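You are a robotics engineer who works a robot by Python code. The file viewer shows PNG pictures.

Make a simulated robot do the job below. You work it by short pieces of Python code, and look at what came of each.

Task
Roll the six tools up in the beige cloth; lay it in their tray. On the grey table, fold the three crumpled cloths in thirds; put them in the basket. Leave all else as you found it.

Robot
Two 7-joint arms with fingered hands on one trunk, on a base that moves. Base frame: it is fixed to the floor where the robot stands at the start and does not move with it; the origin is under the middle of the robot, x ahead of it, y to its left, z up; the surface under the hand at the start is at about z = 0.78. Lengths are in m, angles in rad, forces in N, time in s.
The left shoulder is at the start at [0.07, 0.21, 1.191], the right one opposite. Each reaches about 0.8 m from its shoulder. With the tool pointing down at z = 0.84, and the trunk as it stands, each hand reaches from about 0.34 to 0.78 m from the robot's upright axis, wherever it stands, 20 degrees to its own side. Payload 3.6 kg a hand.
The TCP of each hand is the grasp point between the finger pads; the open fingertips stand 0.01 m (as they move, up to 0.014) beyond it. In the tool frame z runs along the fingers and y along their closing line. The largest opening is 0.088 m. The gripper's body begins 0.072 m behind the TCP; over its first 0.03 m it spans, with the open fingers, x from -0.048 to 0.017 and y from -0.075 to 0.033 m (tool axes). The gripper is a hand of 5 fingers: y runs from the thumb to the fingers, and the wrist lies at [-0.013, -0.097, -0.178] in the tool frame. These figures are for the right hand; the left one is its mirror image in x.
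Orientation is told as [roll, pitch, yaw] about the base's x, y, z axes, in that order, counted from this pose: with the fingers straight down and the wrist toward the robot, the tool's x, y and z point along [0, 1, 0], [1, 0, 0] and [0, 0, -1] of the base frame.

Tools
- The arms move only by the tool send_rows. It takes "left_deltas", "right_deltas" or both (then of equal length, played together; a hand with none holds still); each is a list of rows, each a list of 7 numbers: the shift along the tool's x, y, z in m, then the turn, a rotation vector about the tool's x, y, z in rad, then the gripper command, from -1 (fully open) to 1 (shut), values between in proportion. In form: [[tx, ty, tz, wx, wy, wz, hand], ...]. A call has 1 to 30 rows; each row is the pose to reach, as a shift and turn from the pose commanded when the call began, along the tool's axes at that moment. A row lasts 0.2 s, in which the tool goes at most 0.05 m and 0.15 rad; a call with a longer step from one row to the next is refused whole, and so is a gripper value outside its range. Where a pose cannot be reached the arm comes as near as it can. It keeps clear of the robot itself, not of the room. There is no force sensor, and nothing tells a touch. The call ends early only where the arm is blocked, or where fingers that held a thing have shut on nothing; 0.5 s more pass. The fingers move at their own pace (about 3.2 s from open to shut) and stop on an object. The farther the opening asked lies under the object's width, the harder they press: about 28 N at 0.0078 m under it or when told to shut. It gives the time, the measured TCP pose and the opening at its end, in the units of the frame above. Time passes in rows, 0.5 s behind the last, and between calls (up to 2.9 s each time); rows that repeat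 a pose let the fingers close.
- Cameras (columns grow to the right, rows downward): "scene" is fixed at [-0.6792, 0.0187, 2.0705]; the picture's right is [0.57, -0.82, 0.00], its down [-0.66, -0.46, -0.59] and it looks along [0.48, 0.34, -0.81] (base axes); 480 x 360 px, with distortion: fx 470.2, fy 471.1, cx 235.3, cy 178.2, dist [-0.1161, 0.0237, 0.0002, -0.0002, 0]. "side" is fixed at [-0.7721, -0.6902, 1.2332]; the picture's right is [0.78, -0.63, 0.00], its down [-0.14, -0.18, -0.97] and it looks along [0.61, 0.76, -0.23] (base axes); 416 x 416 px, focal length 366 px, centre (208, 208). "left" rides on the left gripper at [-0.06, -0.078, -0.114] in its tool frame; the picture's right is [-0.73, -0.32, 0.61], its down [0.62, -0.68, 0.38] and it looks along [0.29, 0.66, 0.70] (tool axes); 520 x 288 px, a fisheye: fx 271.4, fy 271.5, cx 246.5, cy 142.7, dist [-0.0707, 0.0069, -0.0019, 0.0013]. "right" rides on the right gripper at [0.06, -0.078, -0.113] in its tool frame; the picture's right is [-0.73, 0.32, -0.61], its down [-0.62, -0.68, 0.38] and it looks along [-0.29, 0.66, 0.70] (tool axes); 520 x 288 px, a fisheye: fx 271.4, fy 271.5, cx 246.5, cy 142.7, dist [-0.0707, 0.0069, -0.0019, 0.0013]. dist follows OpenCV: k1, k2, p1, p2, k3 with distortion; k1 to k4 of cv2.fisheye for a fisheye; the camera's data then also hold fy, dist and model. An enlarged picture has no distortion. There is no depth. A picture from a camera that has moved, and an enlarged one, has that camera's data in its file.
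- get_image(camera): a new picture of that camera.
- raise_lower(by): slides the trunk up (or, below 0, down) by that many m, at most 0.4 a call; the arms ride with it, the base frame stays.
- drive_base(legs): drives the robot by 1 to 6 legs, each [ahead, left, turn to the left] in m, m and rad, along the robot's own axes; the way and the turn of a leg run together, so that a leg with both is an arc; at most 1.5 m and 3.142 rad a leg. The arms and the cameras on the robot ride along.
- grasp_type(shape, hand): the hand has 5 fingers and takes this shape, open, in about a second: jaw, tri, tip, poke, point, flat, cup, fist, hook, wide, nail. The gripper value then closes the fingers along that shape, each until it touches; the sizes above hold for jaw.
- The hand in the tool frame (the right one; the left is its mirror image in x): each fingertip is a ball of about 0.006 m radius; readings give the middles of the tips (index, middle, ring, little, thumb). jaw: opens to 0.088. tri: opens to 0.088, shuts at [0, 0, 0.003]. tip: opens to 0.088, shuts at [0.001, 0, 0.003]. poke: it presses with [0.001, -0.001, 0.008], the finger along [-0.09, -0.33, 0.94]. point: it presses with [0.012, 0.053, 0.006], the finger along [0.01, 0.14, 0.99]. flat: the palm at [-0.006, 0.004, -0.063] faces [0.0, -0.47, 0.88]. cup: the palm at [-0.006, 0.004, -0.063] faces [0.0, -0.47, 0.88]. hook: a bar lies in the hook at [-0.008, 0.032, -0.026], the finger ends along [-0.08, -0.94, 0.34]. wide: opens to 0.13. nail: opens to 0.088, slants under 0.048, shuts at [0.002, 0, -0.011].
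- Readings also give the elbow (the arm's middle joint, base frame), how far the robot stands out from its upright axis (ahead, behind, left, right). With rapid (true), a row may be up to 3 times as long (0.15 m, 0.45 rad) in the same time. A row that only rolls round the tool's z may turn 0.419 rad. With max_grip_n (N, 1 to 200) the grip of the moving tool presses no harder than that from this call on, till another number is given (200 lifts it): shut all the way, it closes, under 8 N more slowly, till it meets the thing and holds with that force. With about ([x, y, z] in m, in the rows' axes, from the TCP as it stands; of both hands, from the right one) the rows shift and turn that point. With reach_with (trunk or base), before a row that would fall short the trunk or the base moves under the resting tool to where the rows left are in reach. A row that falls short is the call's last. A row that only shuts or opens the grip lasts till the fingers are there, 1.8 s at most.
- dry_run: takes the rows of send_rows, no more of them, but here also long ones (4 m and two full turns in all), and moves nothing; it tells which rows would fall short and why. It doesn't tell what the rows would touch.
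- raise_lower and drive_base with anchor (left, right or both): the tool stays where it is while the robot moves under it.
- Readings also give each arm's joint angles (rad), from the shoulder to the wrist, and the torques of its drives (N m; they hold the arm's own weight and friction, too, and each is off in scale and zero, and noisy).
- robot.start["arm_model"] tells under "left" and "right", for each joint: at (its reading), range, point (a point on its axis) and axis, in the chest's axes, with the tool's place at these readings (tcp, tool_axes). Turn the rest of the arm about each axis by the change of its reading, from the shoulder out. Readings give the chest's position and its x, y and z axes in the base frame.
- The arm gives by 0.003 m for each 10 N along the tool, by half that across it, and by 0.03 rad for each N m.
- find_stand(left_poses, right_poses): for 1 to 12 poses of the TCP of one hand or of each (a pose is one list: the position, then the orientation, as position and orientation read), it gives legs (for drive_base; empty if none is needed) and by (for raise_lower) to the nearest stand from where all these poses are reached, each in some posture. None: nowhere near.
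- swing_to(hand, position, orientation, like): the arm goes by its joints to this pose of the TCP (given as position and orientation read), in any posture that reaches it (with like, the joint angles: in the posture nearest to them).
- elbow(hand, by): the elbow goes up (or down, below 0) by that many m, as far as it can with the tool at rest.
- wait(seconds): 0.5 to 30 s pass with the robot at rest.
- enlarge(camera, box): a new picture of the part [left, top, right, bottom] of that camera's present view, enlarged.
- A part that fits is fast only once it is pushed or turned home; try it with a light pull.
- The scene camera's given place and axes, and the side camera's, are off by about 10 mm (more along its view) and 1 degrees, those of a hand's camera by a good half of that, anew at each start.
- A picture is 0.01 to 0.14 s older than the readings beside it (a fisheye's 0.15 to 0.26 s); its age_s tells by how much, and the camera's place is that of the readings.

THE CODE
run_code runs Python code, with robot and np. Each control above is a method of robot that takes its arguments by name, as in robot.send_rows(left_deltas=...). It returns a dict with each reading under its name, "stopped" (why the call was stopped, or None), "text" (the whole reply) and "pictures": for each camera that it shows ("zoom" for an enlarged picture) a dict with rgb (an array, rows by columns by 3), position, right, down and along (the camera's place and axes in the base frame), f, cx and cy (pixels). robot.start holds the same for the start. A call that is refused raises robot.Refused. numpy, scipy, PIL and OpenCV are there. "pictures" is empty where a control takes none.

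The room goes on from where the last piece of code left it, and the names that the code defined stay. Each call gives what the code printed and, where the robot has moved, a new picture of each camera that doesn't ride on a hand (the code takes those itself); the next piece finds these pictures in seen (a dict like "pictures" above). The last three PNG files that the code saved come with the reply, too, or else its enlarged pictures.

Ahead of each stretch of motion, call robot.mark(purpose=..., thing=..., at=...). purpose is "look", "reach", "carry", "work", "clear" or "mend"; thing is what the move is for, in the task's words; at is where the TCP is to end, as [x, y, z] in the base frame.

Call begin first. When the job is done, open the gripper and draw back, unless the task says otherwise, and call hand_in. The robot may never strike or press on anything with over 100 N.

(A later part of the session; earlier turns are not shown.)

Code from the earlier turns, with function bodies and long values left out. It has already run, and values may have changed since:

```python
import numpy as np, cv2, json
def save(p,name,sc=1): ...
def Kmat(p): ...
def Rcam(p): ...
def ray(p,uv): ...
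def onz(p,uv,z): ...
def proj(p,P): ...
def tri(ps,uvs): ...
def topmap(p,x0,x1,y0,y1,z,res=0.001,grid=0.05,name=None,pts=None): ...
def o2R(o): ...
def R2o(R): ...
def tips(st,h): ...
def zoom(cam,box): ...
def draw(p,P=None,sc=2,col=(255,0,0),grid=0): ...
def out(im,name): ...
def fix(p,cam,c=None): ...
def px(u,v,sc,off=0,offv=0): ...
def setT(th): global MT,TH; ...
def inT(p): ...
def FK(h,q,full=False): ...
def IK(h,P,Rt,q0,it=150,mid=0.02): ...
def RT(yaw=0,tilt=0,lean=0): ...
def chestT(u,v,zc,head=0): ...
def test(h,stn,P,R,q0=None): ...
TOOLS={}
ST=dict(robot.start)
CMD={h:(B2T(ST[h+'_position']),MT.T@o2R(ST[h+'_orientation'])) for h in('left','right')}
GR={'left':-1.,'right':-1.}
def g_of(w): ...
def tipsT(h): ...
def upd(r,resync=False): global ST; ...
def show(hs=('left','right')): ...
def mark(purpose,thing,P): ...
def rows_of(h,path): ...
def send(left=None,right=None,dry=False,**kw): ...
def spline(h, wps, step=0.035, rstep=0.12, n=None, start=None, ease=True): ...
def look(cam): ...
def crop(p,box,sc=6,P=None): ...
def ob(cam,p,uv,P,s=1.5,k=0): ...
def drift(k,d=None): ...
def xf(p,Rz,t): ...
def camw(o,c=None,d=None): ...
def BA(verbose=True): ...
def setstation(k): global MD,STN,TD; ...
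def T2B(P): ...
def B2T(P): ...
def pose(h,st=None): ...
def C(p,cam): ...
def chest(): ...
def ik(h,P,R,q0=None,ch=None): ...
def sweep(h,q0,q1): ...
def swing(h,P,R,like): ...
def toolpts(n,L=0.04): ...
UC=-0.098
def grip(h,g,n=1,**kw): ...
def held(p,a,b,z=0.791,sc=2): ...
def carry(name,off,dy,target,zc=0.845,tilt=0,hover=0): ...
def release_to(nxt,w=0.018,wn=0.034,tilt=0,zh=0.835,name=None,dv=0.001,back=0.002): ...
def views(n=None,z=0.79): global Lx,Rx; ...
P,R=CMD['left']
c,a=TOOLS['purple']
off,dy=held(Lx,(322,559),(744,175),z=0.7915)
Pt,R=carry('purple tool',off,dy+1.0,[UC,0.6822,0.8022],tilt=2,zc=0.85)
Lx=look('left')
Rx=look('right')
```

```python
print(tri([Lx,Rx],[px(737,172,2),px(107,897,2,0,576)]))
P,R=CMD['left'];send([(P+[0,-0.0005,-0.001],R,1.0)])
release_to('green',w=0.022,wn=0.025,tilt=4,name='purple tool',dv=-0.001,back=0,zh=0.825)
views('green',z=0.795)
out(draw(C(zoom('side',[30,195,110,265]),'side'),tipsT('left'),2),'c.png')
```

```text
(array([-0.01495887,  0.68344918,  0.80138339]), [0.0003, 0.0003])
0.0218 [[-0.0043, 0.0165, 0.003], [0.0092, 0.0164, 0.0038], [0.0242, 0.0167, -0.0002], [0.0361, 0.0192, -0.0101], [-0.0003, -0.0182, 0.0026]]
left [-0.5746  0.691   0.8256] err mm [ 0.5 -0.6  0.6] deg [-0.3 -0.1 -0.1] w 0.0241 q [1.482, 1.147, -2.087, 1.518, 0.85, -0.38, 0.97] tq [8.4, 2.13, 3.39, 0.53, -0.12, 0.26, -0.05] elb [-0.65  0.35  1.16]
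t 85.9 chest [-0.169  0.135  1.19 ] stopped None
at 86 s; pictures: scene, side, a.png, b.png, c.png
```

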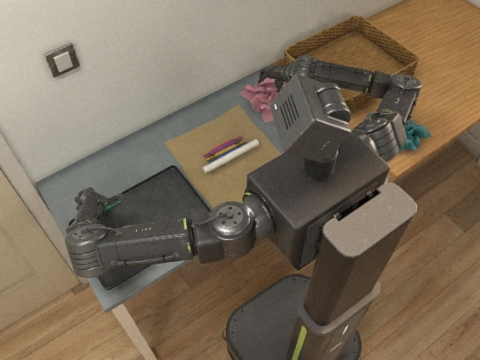

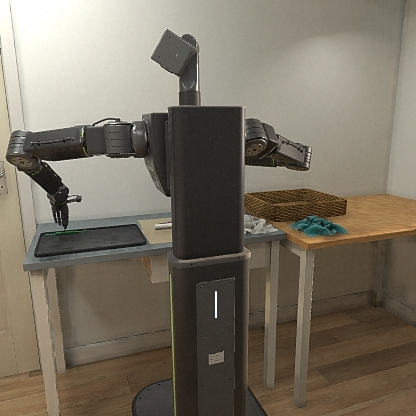

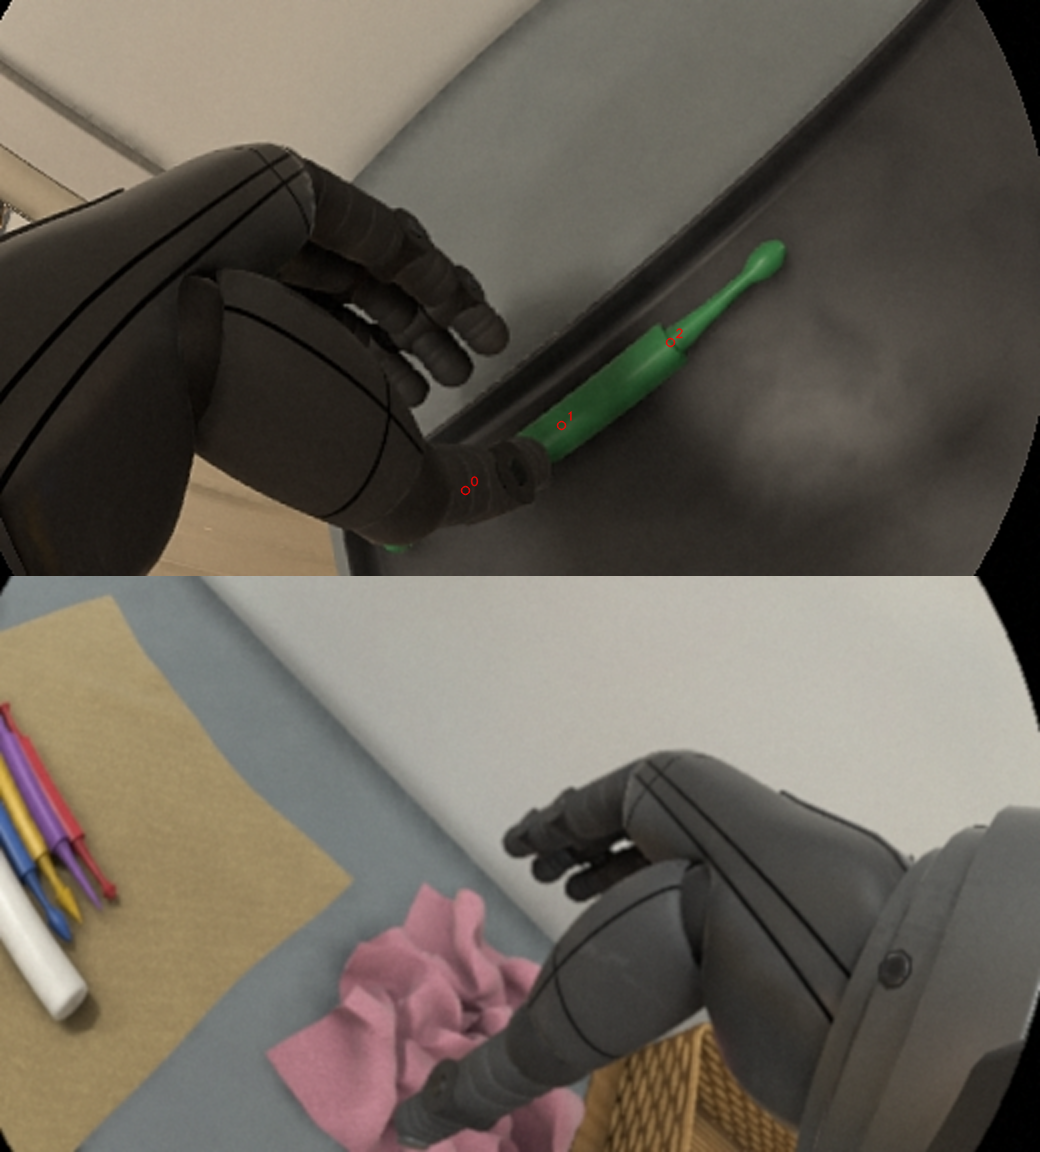

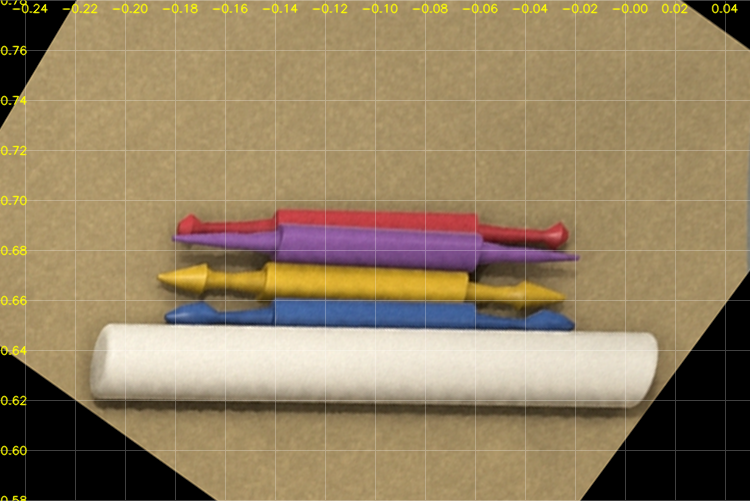

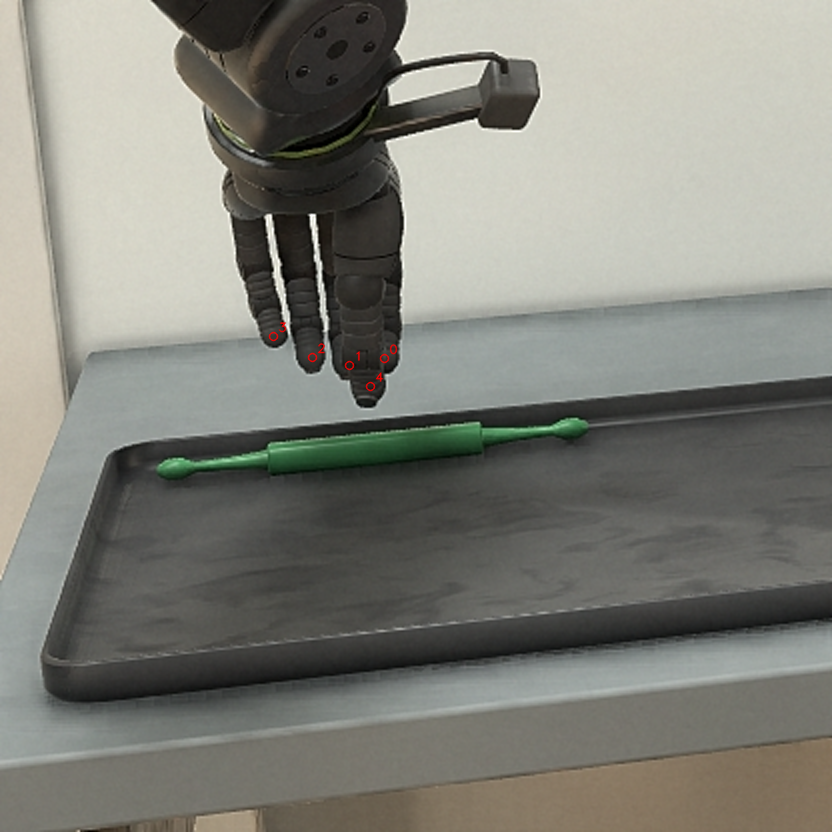

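```python
print('rim',onz(Lx,px(700,215,2),0.795),'green',onz(Lx,px(766,258,2),0.7905),onz(Lx,px(672,340,2),0.7905))
c,a=TOOLS['green']
send(spline('left',[([c[0],0.6905,0.7945],RT(a,4))],step=0.015))
show(['left'])
grip('left',1.0,1,max_grip_n=5);show(['left']);print(ST['left_fingertips'])
Lx=look('left');out(draw(Lx,tipsT('left')),'a.png')
```

```text
rim [-0.50556842  0.71714338  0.795     ] green [-0.49916182  0.69373974  0.7905    ] [-0.53442201  0.69322123  0.7905    ]
left [-0.5745  0.6898  0.7976] err mm [ 0.6 -0.7  3.1] deg [ 0.1  0.  -0.1] w 0.0244 q [1.365, 1.112, -2.028, 1.454, 0.74, -0.337, 1.061] tq [6.99, 2.0, 2.58, 0.2, -0.08, 0.22, -0.06] elb [-0.64  0.35  1.15]
t 87.6 chest [-0.168  0.133  1.19 ] stopped None
left [-0.5745  0.6898  0.7956] err mm [ 0.6 -0.7  1.1] deg [-0.1 -0.  -0.1] w 0.0092 q [1.363, 1.11, -2.03, 1.452, 0.742, -0.337, 1.059] tq [7.34, 2.88, 2.67, 0.93, -0.03, 0.21, -0.07] elb [-0.64  0.35  1.15]
t 89.2 chest [-0.168  0.134  1.19 ] stopped None
[[-0.0049, 0.0101, 0.0035], [0.009, 0.0096, 0.0024], [0.0232, 0.0078, 0.001], [0.036, 0.0056, -0.0102], [-0.0001, -0.0118, 0.0023]]
at 89 s; pictures: scene, side, a.png
```

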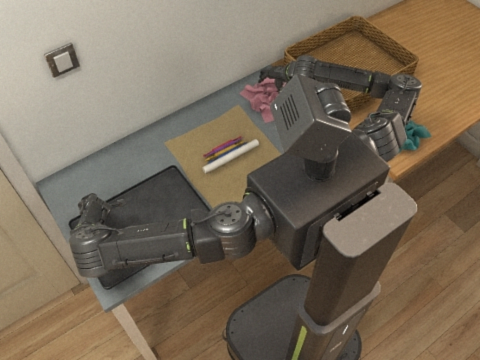

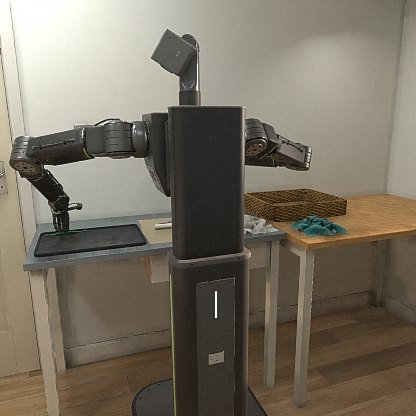

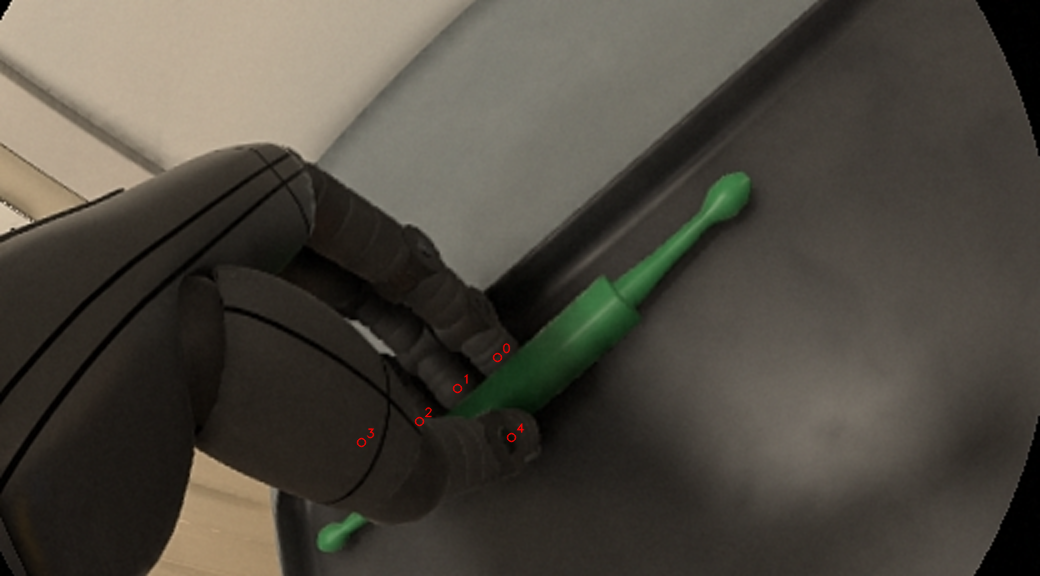

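```python
off,dy=held(Lx,(330,538),(728,196),z=0.7915)
Pt,R=carry('green tool',off,dy+0.5,[UC,0.6625,0.8075],tilt=12,zc=0.855)
Lx=look('left');Rx=look('right')
out(np.vstack([draw(Lx,tipsT('left')),draw(Rx)]),'a.png');print(tipsT('left').round(4))
```

```text
centre [-0.5754  0.6887  0.7915] ang 3.5 len 0.15 offset [-0.0009 -0.0011 -0.0041] dyaw 3.4
left [-0.0964  0.6627  0.8123] err mm [ 0.7 -0.2  0.6] deg [-0.2  0.   0.1] w 0.0063 q [1.201, 0.119, -1.854, 1.513, 0.298, -1.258, 1.74] tq [10.48, 0.0, 3.2, 2.22, -0.46, 0.05, -0.08] elb [-0.39  0.48  1.07]
t 94.8 chest [-0.167  0.135  1.19 ] stopped None
[[-0.0054, 0.009, 0.0043], [0.0088, 0.0097, 0.0025], [0.023, 0.0072, 0.0002], [0.036, 0.0056, -0.0102], [-0.0004, -0.012, 0.0037]]
[[-0.0904  0.672   0.8099]
 [-0.1046  0.6733  0.8118]
 [-0.1189  0.6713  0.8136]
 [-0.1321  0.6685  0.8234]
 [-0.0968  0.6517  0.8062]]
at 95 s; pictures: scene, side, a.png
```

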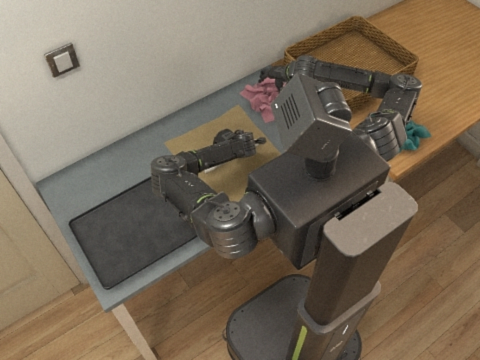

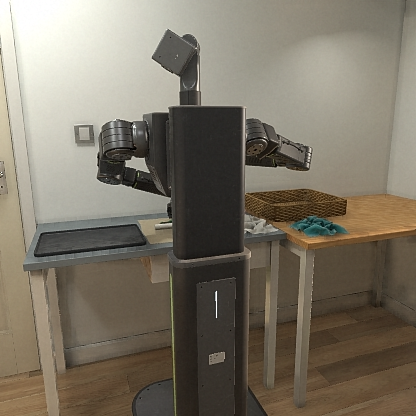

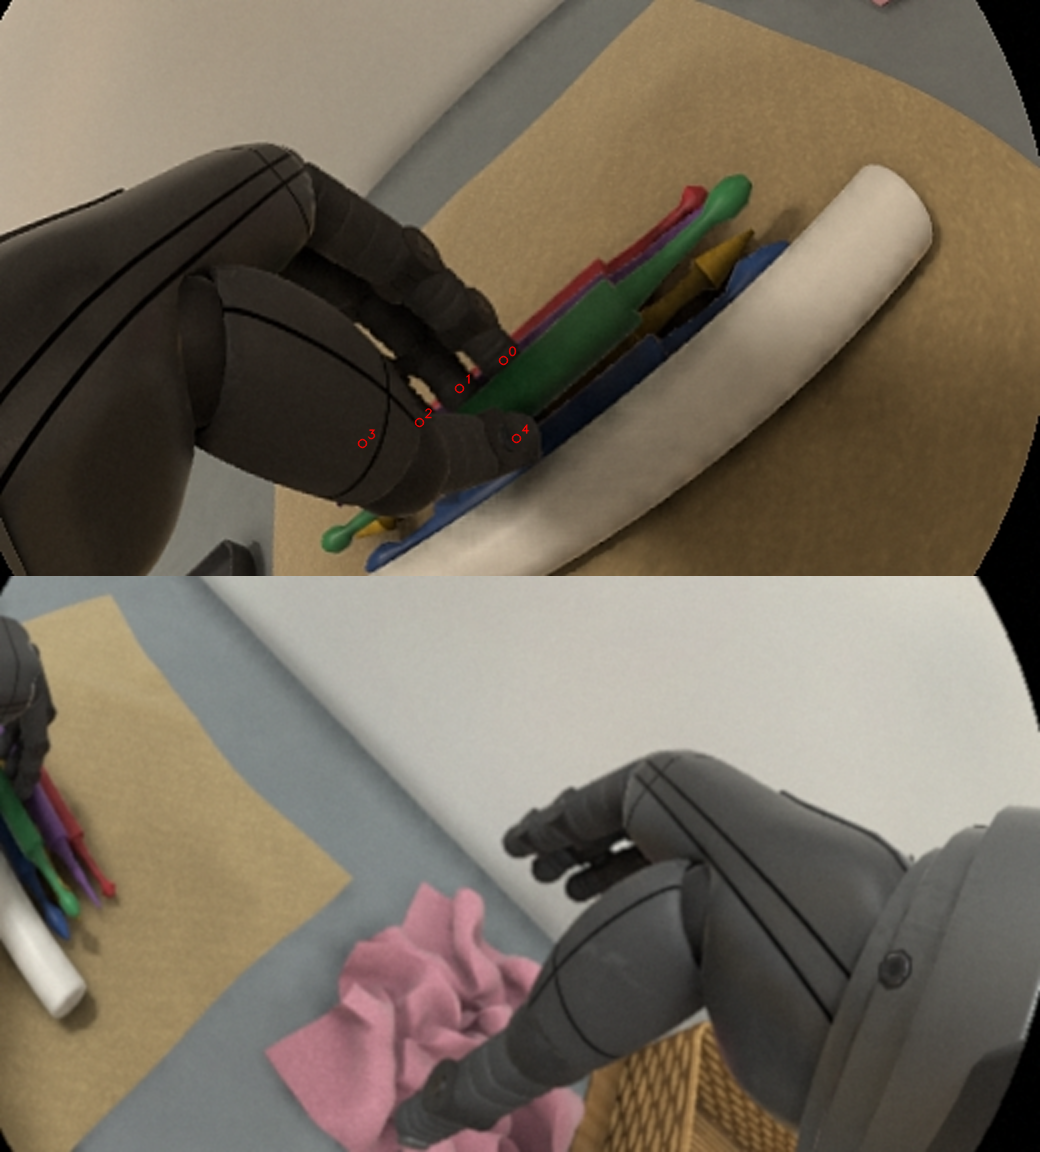

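```python
P0,R0_=CMD['left'];mark('clear','green tool',P0+[0,0,0.03])
grip('left',g_of(0.019),1)
GL=np.array([-0.226,0.7975,0.789]);GRt=np.array([0.031,0.7965,0.789])
w0=0.038
pl=spline('left',[(P0+[0,0,0.028],None)],step=0.012,ease=False)
pl+=spline('left',[([-0.15,0.72,0.86],None),(GL+[0,0,0.035],RT(0,2),g_of(w0))],start=pl[-1],step=0.03)
pr=spline('right',[(GRt+[0,0,0.035],RT(0,2),g_of(w0))],n=len(pl))
print(len(pl),send(pl+spline('left',[(GL,None)],start=pl[-1],n=3),pr+spline('right',[(GRt,None)],start=pr[-1],n=3),dry=True))
print(ik('left',GL,RT(0,2)),ik('right',GRt,RT(0,2)))
Rx=look('right');Lx=look('left');out(np.vstack([draw(Lx,tipsT('left')),draw(Rx)]),'a.png')
```

```text
13 every row is in reach
left fingertips at the last pose, as now bent (base frame): [[0.052, 0.846, 0.786], [0.039, 0.849, 0.787], [0.026, 0.855, 0.79], [0.014, 0.86, 0.8], [0.037, 0.816, 0.787]]
right fingertips at the last pose, as now bent (base frame): [[0.296, 0.797, 0.789], [0.31, 0.793, 0.788], [0.323, 0.789, 0.791], [0.335, 0.782, 0.807], [0.269, 0.702, 0.786]]
(array([ 1.12,  0.2 , -1.54,  0.94,  0.62, -0.85,  1.09]), np.float64(0.0), np.float64(0.0), array([-0.41,  0.48,  1.06])) (array([ 0.9 ,  0.49, -1.09,  1.11,  0.56, -0.85,  0.71]), np.float64(0.0), np.float64(0.0), array([0.17, 0.43, 1.02]))
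at 96 s; pictures: scene, side, a.png
```

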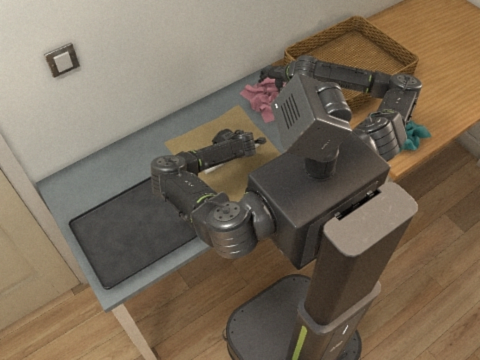

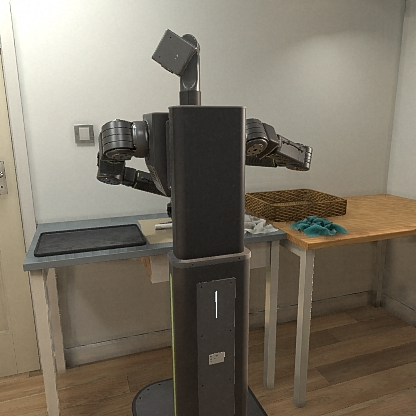

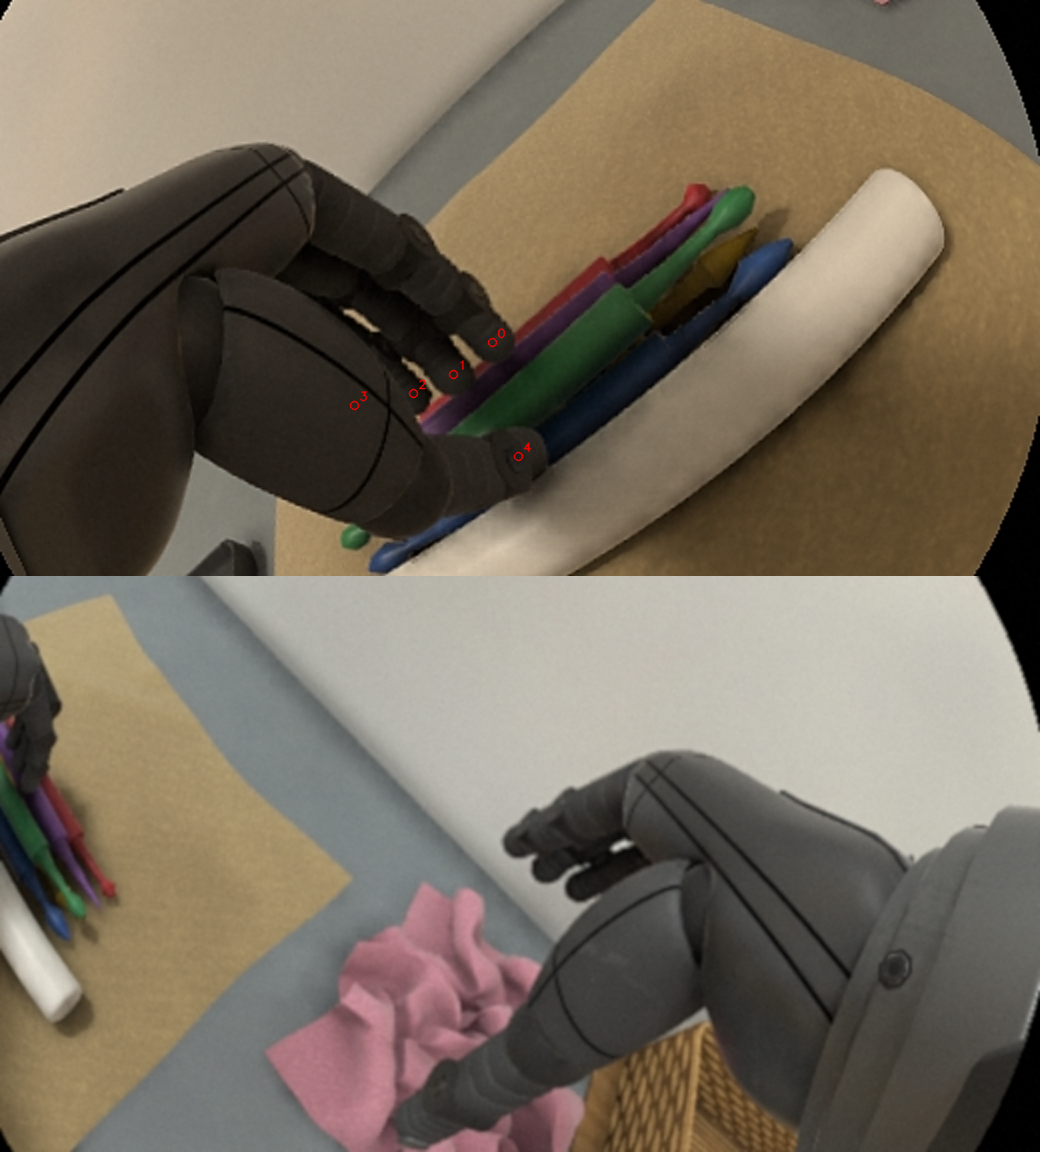

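```python
mark('reach','far edge of the beige cloth',GL)
send(pl,pr);show();print(ST['left_fingertips'],ST['right_fingertips'])
Rx=look('right');Lx=look('left')
def down(h,z=0.7815):
    T=tipsT(h).copy();T[:,2]=z;return T
out(np.vstack([draw(Lx,down('left')),draw(Rx,down('right'))]),'a.png')
```

```text
left [-0.2263  0.7977  0.8248] err mm [-0.3  0.2  0.8] deg [ 0.  -0.2  0.1] w 0.0374 q [1.314, 0.244, -1.791, 1.07, 0.784, -0.85, 1.243] tq [12.02, 0.99, 2.98, 0.9, -0.23, 0.2, -0.06] elb [-0.43  0.49  1.11]
right [0.0315 0.7966 0.8242] err mm [0.5 0.1 0.2] deg [0.  0.1 0. ] w 0.0389 q [0.934, 0.548, -1.082, 1.223, 0.599, -0.937, 0.724] tq [11.27, 1.68, 3.12, 4.94, -0.37, 0.18, 0.01] elb [0.18 0.43 1.04]
t 100.1 chest [-0.168  0.136  1.191] stopped None
[[-0.0064, 0.0253, 0.0028], [0.0098, 0.0252, 0.0029], [0.0236, 0.0256, 0.0015], [0.0357, 0.0263, -0.0095], [0.0, -0.0253, 0.0022]] [[0.0055, 0.0249, 0.0022], [-0.0083, 0.0246, 0.003], [-0.0225, 0.0248, 0.0005], [-0.0363, 0.0269, -0.0094], [0.0, -0.0258, 0.0016]]
at 100 s; pictures: scene, side, a.png
```

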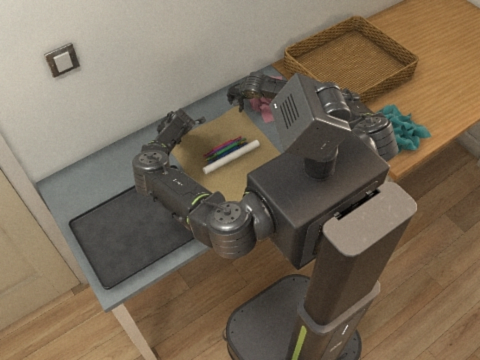

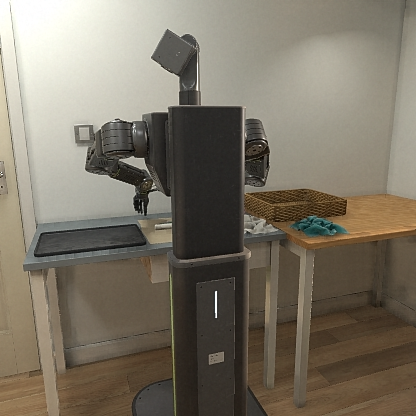

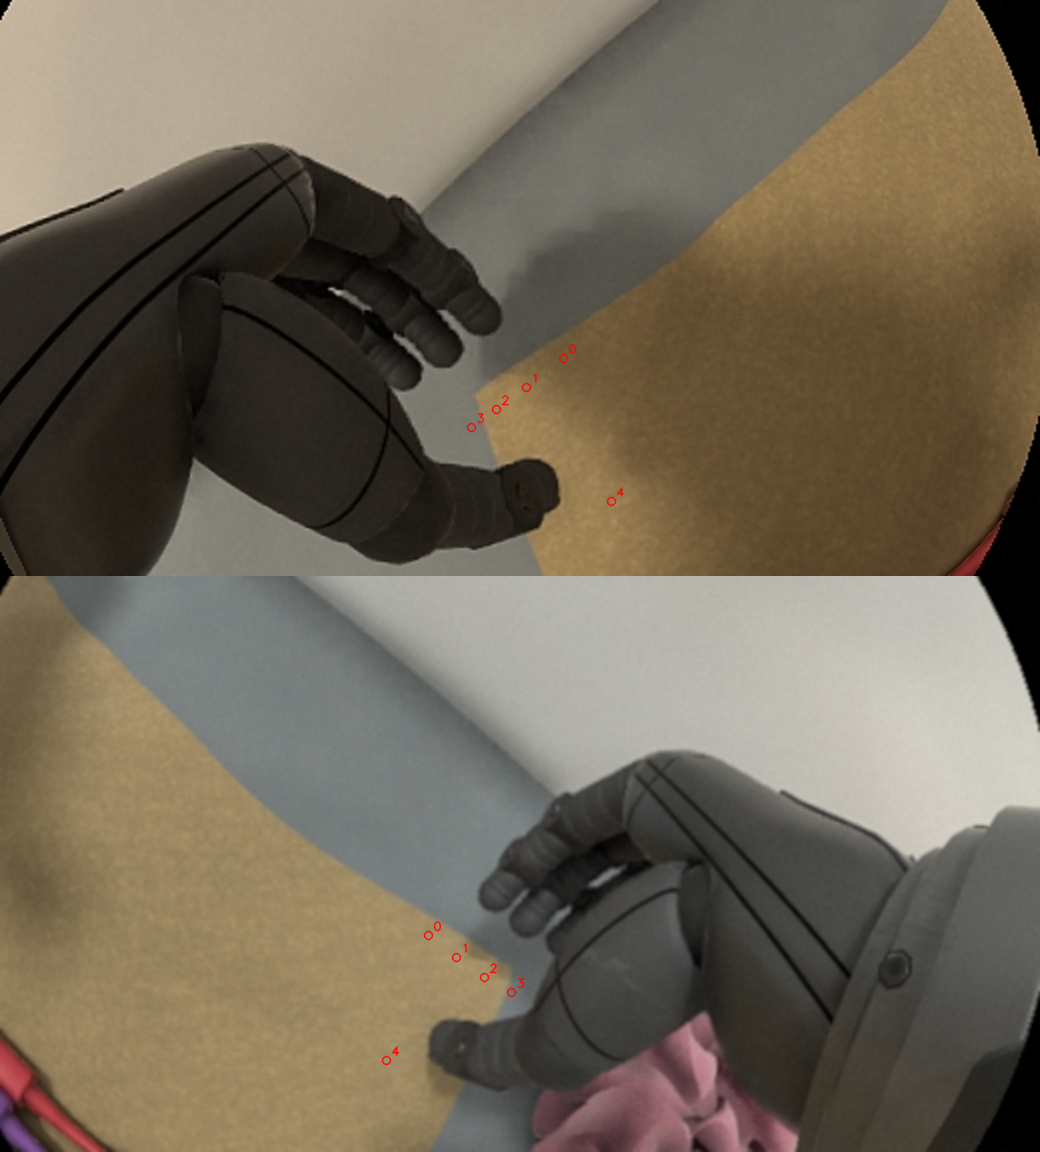

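```python
send(spline('left',[(GL+[0,0,0.006],None),(GL,None)],n=5),spline('right',[(GRt+[0,0,0.006],None),(GRt,None)],n=5));show()
print(tipsT('left').round(4),tipsT('right').round(4))
```

```text
left [-0.226   0.7969  0.7913] err mm [-0.  -0.6  2.3] deg [ 0.  -0.2  0.1] w 0.0374 q [1.244, 0.199, -1.791, 0.96, 0.75, -0.785, 1.237] tq [10.53, 0.5, 1.84, 1.05, 0.0, 0.02, -0.17] elb [-0.41  0.49  1.09]
right [0.0314 0.7963 0.7903] err mm [ 0.4 -0.2  1.3] deg [-0.1  0.1  0.1] w 0.0389 q [0.895, 0.503, -1.087, 1.122, 0.571, -0.853, 0.712] tq [9.92, 0.89, 1.71, 3.94, -0.13, 0.06, -0.11] elb [0.17 0.43 1.03]
t 101.6 chest [-0.168  0.135  1.191] stopped None
[[-0.2197  0.8223  0.7894]
 [-0.2359  0.8221  0.7893]
 [-0.2497  0.8225  0.7906]
 [-0.2618  0.8228  0.8016]
 [-0.226   0.7717  0.7882]] [[0.0259 0.8212 0.7889]
 [0.0397 0.821  0.7881]
 [0.0539 0.8211 0.7906]
 [0.0677 0.8229 0.8005]
 [0.0328 0.7699 0.7873]]
at 102 s; pictures: scene, side
```

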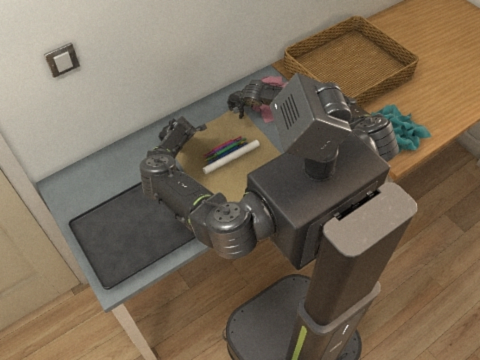

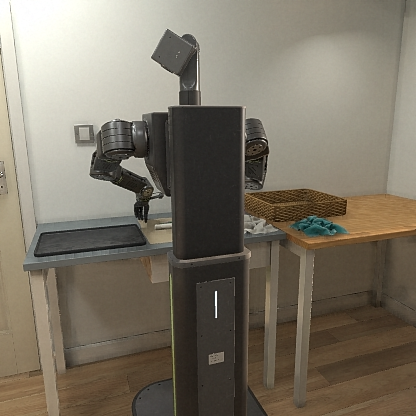

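```python
mark('work','pinch the far edge of the beige cloth',GL+[0,-0.012,0])
def closing(h,shift,n=10,R=None,g1=1.0,extra=2):
    P,R0_=CMD[h];g0=GR[h];R=R0_ if R is None else R
    return [(P+np.array(shift)*(i+1)/n,R,g0+(g1-g0)*(i+1)/n) for i in range(n)]+[(P+np.array(shift),R,g1)]*extra
send(closing('left',[0,-0.012,0],R=RT(0,0.5)),closing('right',[0,-0.012,-0.0005],R=RT(0,0.5)),max_grip_n=20);show()
print(ST['left_fingertips'],ST['right_fingertips'])
Rx=look('right');Lx=look('left')
out(np.vstack([draw(Lx),draw(Rx)]),'a.png')
out(draw(C(zoom('side',[120,185,180,245]),'side'),None,2),'b.png')
```

```text
left [-0.2266  0.7857  0.7909] err mm [-0.6  0.2  1.9] deg [ 0.2 -0.1  0.1] w 0.0 q [1.248, 0.227, -1.787, 1.026, 0.75, -0.822, 1.25] tq [9.77, 0.69, 2.33, 1.67, -0.07, 0.23, -0.05] elb [-0.42  0.49  1.09]
right [0.0313 0.7845 0.7887] err mm [ 0.3 -0.   0.2] deg [-0.3  0.2  0.1] w 0.0044 q [0.883, 0.525, -1.086, 1.173, 0.583, -0.894, 0.719] tq [10.76, 1.44, 2.79, 5.11, -0.3, 0.21, 0.03] elb [0.17 0.43 1.03]
t 104.7 chest [-0.168  0.135  1.191] stopped None
[[-0.0066, 0.0029, 0.0045], [0.0102, 0.001, 0.0037], [0.0229, -0.0023, 0.0009], [0.0367, -0.0001, -0.01], [0.0012, 0.0027, 0.0014]] [[0.0048, 0.0087, 0.0025], [-0.0083, -0.0016, 0.0003], [-0.0231, 0.0019, 0.0008], [-0.0358, 0.0037, -0.0101], [0.0018, 0.0033, -0.0018]]
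at 106 s; pictures: scene, side, a.png, b.png
```

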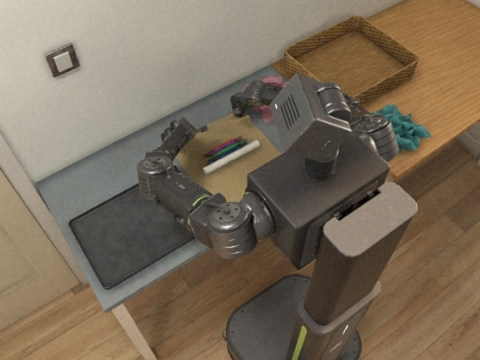

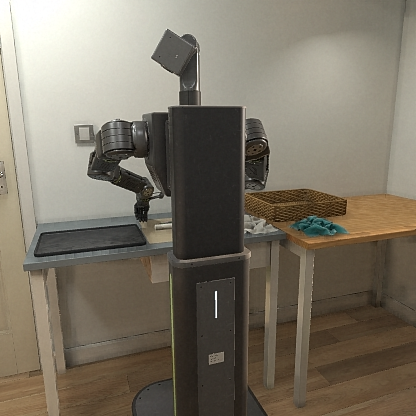

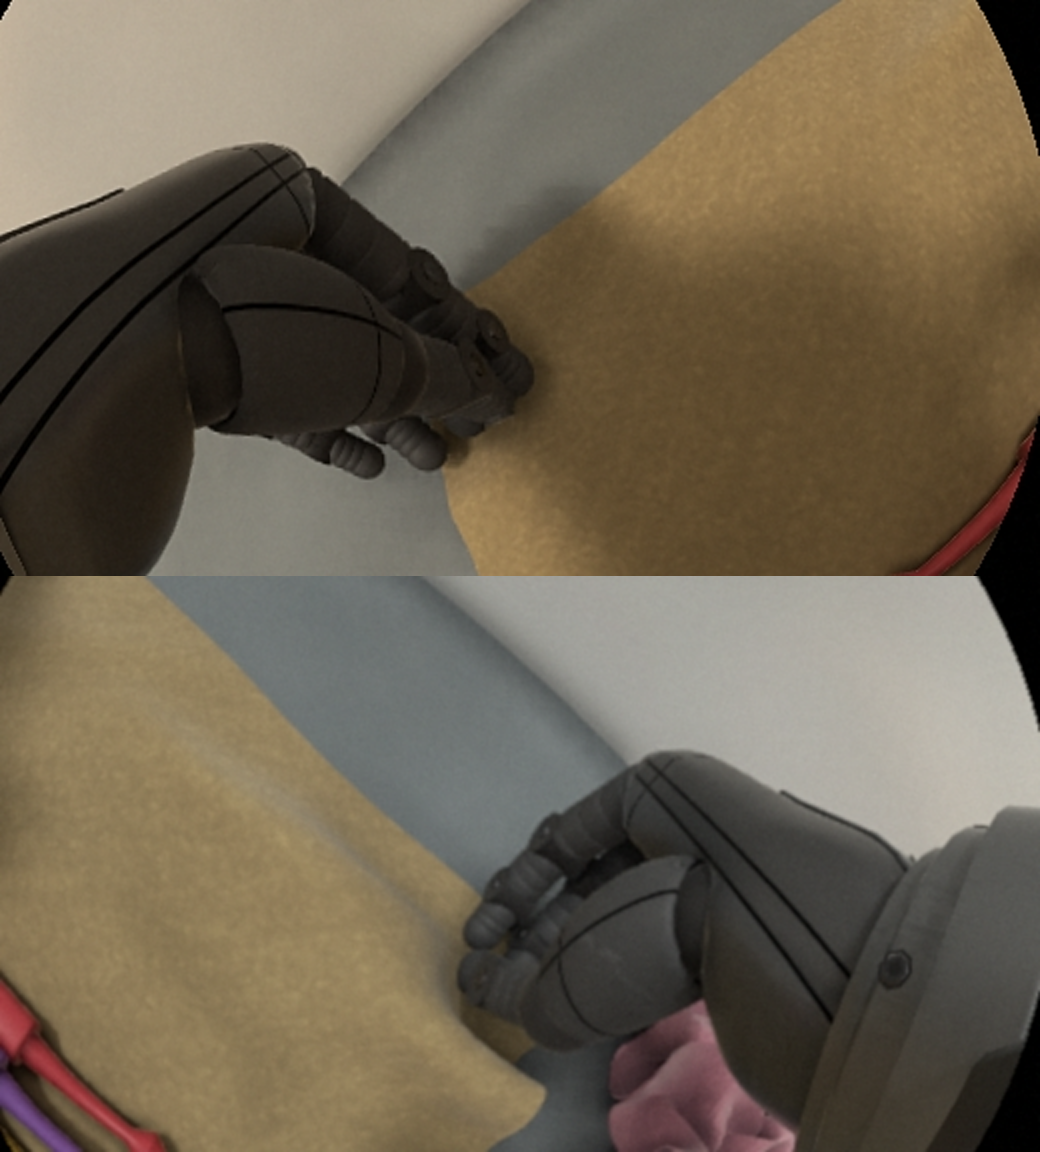

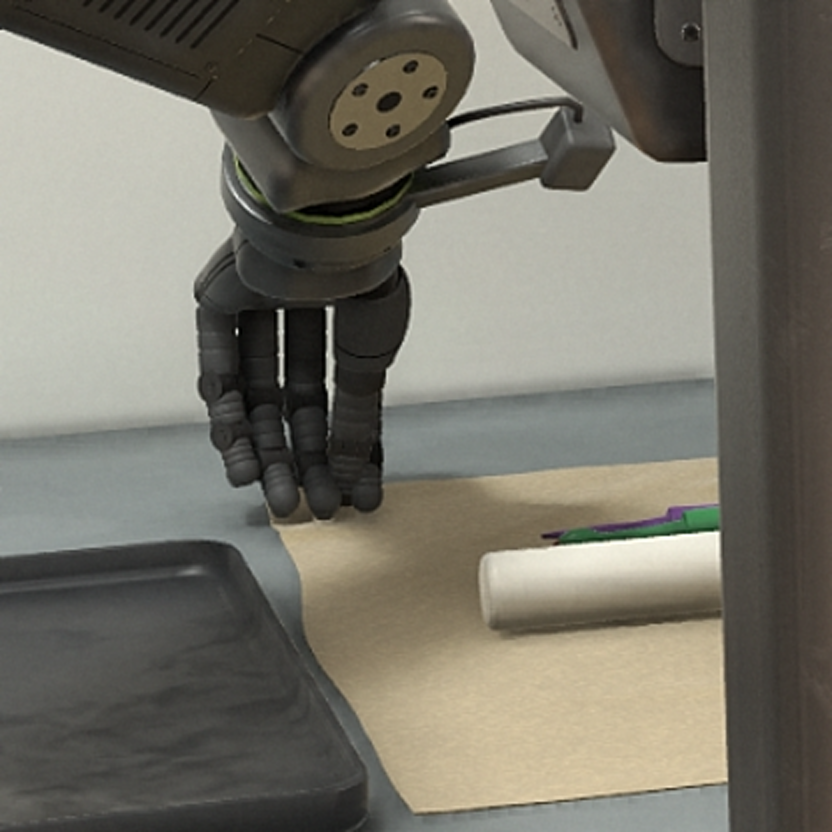

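```python
print('L edge',onz(Lx,[px(475,285,2),px(610,186,2),px(840,0,2),px(445,485,2),px(478,575,2)],0.7815).round(4))
print('R edge',onz(Rx,[px(478,888,2,0,576),px(375,803,2,0,576),px(148,577,2,0,576)],0.7815).round(4))
print(tipsT('left').round(4),tipsT('right').round(4))
out(draw(C(zoom('scene',[205,85,285,145]),'scene'),tipsT('right'),2),'a.png')
out(draw(C(zoom('right',[180,130,330,288]),'right'),None,1.6),'b.png')
out(draw(C(zoom('left',[170,130,330,288]),'left'),None,1.6),'c.png')
```

```text
L edge [[-0.2217  0.8271  0.7815]
 [-0.1723  0.8213  0.7815]
 [-0.0748  0.8167  0.7815]
 [-0.2543  0.777   0.7815]
 [-0.2538  0.7492  0.7815]]
R edge [[ 0.0212  0.8104  0.7815]
 [-0.0209  0.8106  0.7815]
 [-0.1409  0.8216  0.7815]]
[[-0.22    0.7887  0.7864]
 [-0.2368  0.7867  0.7872]
 [-0.2495  0.7834  0.7899]
 [-0.2633  0.7854  0.8008]
 [-0.2278  0.7884  0.7895]] [[0.0265 0.7932 0.7862]
 [0.0396 0.7829 0.7884]
 [0.0544 0.7864 0.7878]
 [0.0671 0.7882 0.7987]
 [0.0295 0.7878 0.7905]]
at 109 s; pictures: a.png, b.png, c.png
```

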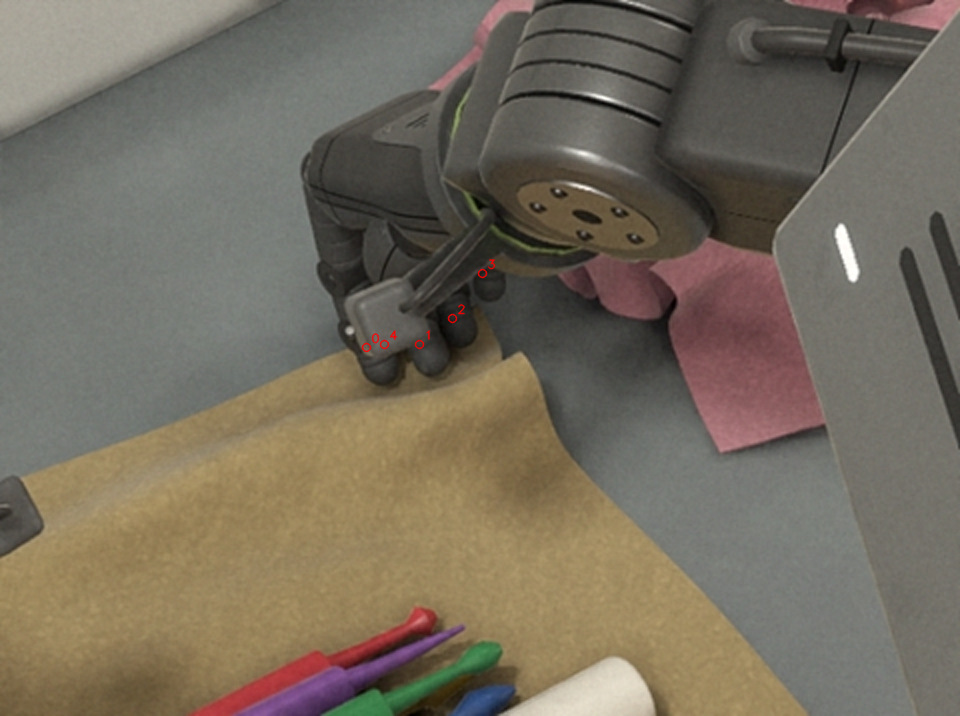

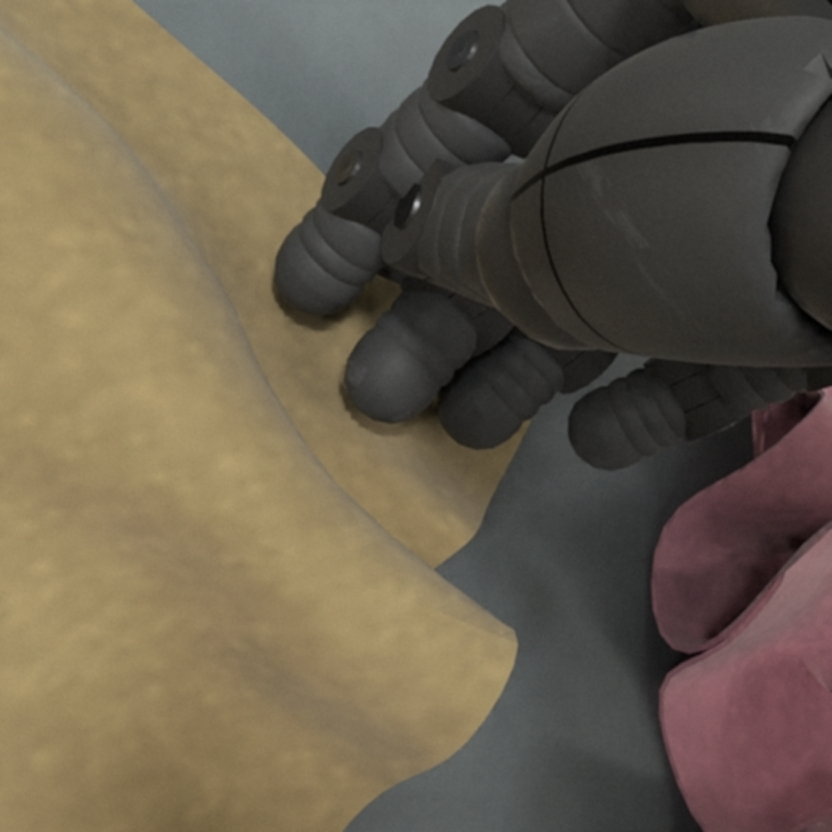

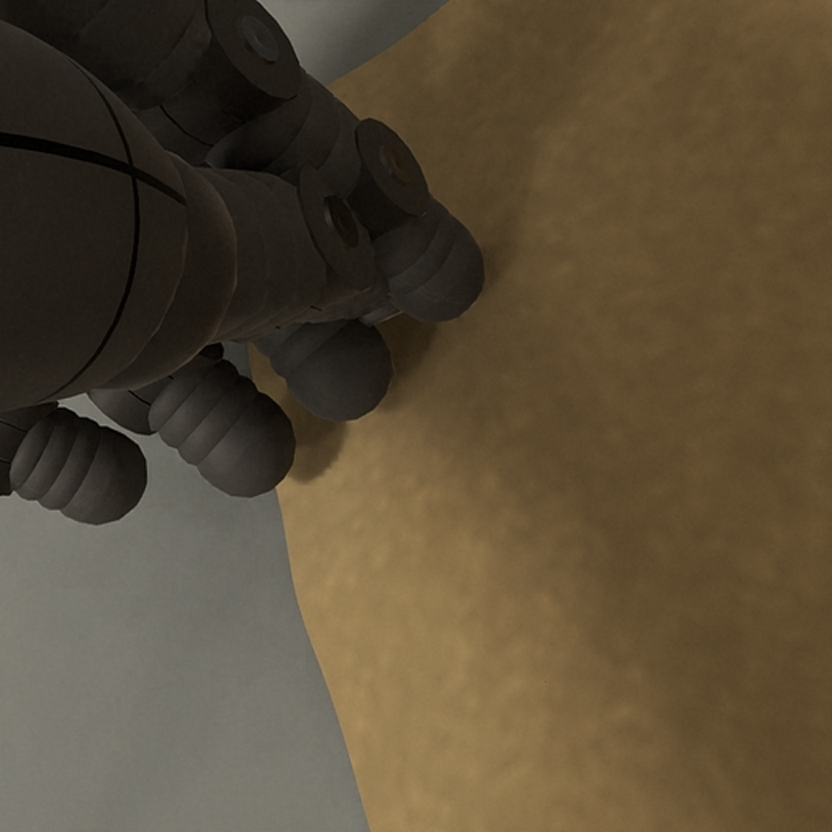

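```python
mark('mend','far edge of the beige cloth',[-0.226,0.771,0.79])
Ra=RT(0,-2)
def reopen(h,Pd,R,lift=0.022,g=-1,n=8):
    P,R0_=CMD[h]
    p=[(P+[0,0,lift*0.5],R0_,GR[h]),(P+[0,0,lift],R0_,0.6)]
    p+=[(P+(Pd-P)*[1,1,0]*(i+1)/n+[0,0,lift],R,g) for i in range(n)]
    return p
PL=np.array([-0.226,0.7705,0.7908]);PR=np.array([0.031,0.755,0.7905])
send(reopen('left',PL,Ra,n=12),reopen('right',PR,Ra,n=12));show()
Rx=look('right');Lx=look('left')
out(np.vstack([draw(Lx,down('left')),draw(Rx,down('right'))]),'a.png')
```

```text
left [-0.2259  0.7706  0.812 ] err mm [0.1 0.1 1. ] deg [ 0.1 -0.1  0.1] w 0.0818 q [1.302, 0.278, -1.794, 1.154, 0.815, -0.901, 1.251] tq [11.9, 1.12, 2.98, 1.16, -0.22, 0.13, -0.04] elb [-0.44  0.49  1.1 ]
right [0.0308 0.7555 0.8111] err mm [-0.2  0.5  0.6] deg [-0.2  0.1  0.1] w 0.0858 q [0.881, 0.62, -1.096, 1.372, 0.616, -1.021, 0.777] tq [9.95, 1.86, 3.13, 5.09, -0.31, 0.16, 0.02] elb [0.2  0.42 1.03]
t 111.8 chest [-0.168  0.136  1.19 ] stopped None
at 112 s; pictures: scene, side, a.png
```

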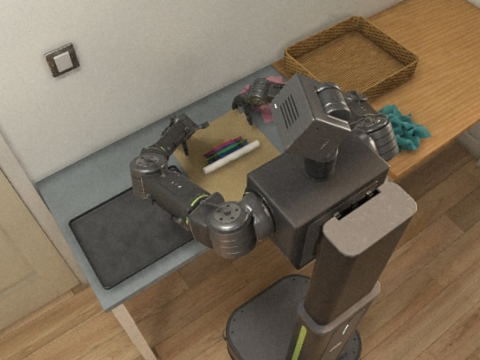

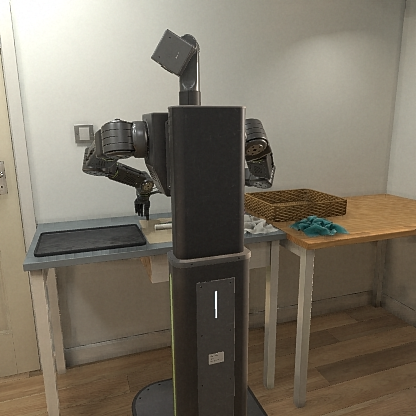

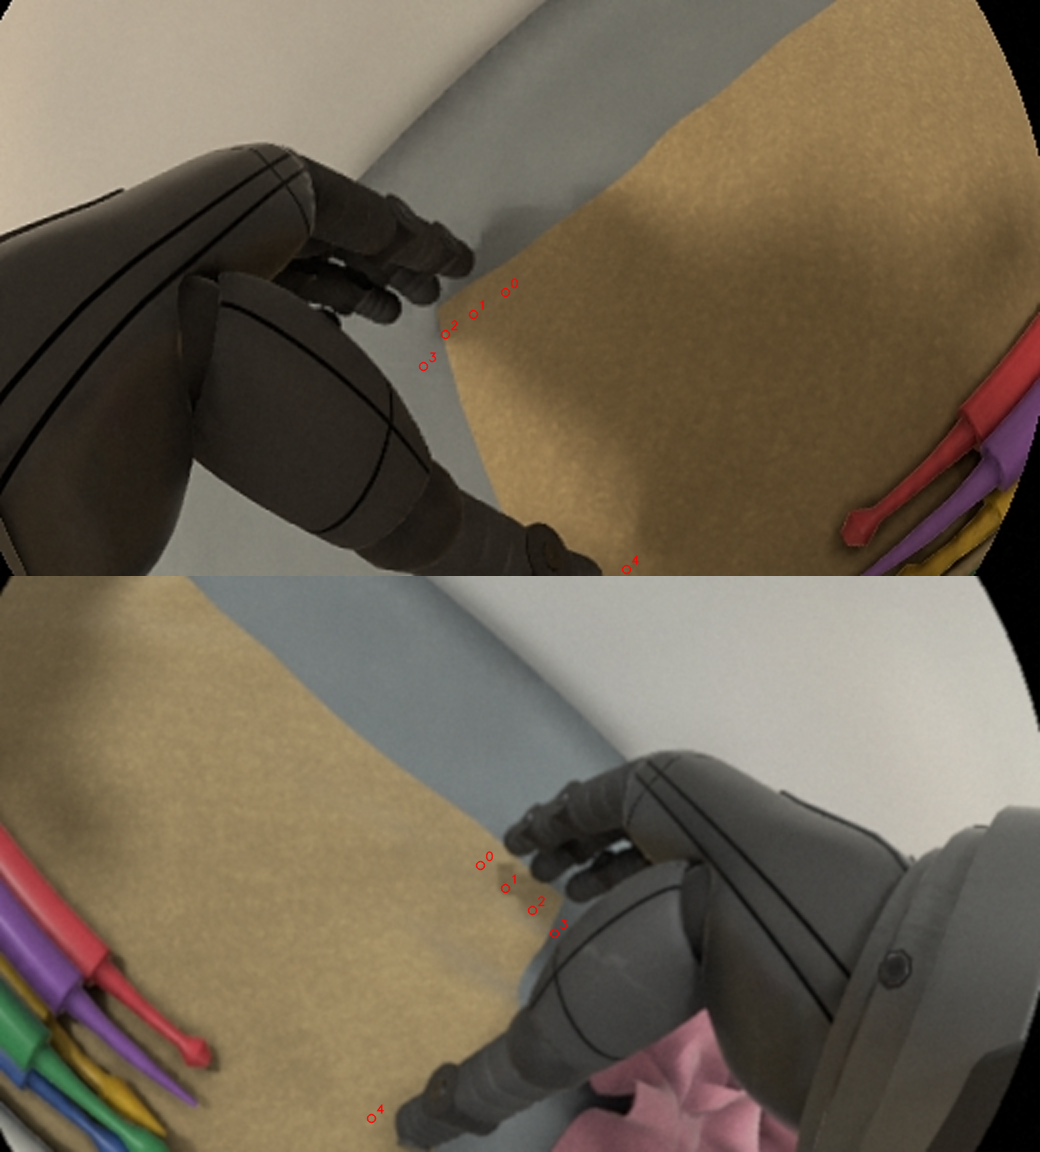

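```python
print('R edge',onz(Rx,[px(510,848,2,0,576),px(562,902,2,0,576)],0.7815).round(4),'L',onz(Lx,[px(436,308,2),px(500,266,2)],0.7815).round(4))
PL=np.array([-0.224,0.7705,0.7906]);PR=np.array([0.031,0.7675,0.7902])
send(spline('left',[(PL+[0,0,0.006],None),(PL,None)],n=4),spline('right',[(PR+[0,0,0.006],None),(PR,None)],n=4));show()
print(tipsT('left').round(4),tipsT('right').round(4))
send(closing('left',[0,0,-0.0006],n=12,g1=g_of(0.035),extra=0),closing('right',[0,0,-0.0006],n=12,g1=g_of(0.035),extra=0),max_grip_n=12);show()
print(tipsT('left').round(4),tipsT('right').round(4))
Rx=look('right');Lx=look('left')
out(np.vstack([draw(Lx),draw(Rx)]),'a.png')
out(draw(C(zoom('side',[120,185,180,245]),'side'),None,2),'b.png')
```

```text
R edge [[0.0341 0.8234 0.7815]
 [0.0658 0.8195 0.7815]] L [[-0.2482  0.834   0.7815]
 [-0.2185  0.8286  0.7815]]
left [-0.2242  0.7703  0.7926] err mm [-0.2 -0.2  2. ] deg [ 0.3 -0.1  0.1] w 0.0818 q [1.262, 0.25, -1.796, 1.093, 0.789, -0.866, 1.253] tq [10.99, 0.34, 2.53, 0.84, -0.19, 0.2, -0.08] elb [-0.43  0.49  1.09]
right [0.0312 0.7672 0.7916] err mm [ 0.2 -0.3  1.4] deg [-0.1  0.1  0.1] w 0.0858 q [0.88, 0.565, -1.1, 1.253, 0.613, -0.955, 0.74] tq [9.22, 0.88, 2.32, 4.2, -0.21, 0.19, 0.04] elb [0.18 0.42 1.03]
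t 115.4 chest [-0.168  0.135  1.19 ] stopped None
[[-0.2197  0.818   0.7888]
 [-0.2337  0.8197  0.7867]
 [-0.2468  0.8214  0.791 ]
 [-0.2614  0.8173  0.8078]
 [-0.2247  0.7203  0.7931]] [[0.026  0.8181 0.7884]
 [0.0404 0.8172 0.7871]
 [0.0542 0.8174 0.7899]
 [0.0674 0.8157 0.8066]
 [0.0307 0.7162 0.792 ]]
left [-0.2245  0.7709  0.7918] err mm [-0.5  0.4  1.8] deg [ 0.2 -0.1  0.1] w 0.0348 q [1.262, 0.248, -1.796, 1.089, 0.791, -0.864, 1.251] tq [10.98, 0.86, 2.65, 1.18, -0.07, 0.12, -0.11] elb [-0.43  0.49  1.09]
right [0.0308 0.7677 0.7909] err mm [-0.2  0.2  1.3] deg [-0.1  0.1  0.1] w 0.0355 q [0.88, 0.564, -1.1, 1.25, 0.613, -0.953, 0.738] tq [9.34, 1.51, 2.29, 4.4, -0.16, 0.02, -0.03] elb [0.18 0.42 1.03]
t 121.8 chest [-0.168  0.135  1.19 ] stopped None
[[-0.2198  0.7938  0.7877]
 [-0.2339  0.7935  0.7881]
 [-0.2475  0.7946  0.7903]
 [-0.2605  0.7959  0.8011]
 [-0.2237  0.747   0.7913]] [[0.0259 0.791  0.7868]
 [0.0399 0.7912 0.7875]
 [0.0536 0.7911 0.7901]
 [0.067  0.7948 0.8001]
 [0.0315 0.7439 0.7901]]
at 122 s; pictures: scene, side, a.png, b.png
```

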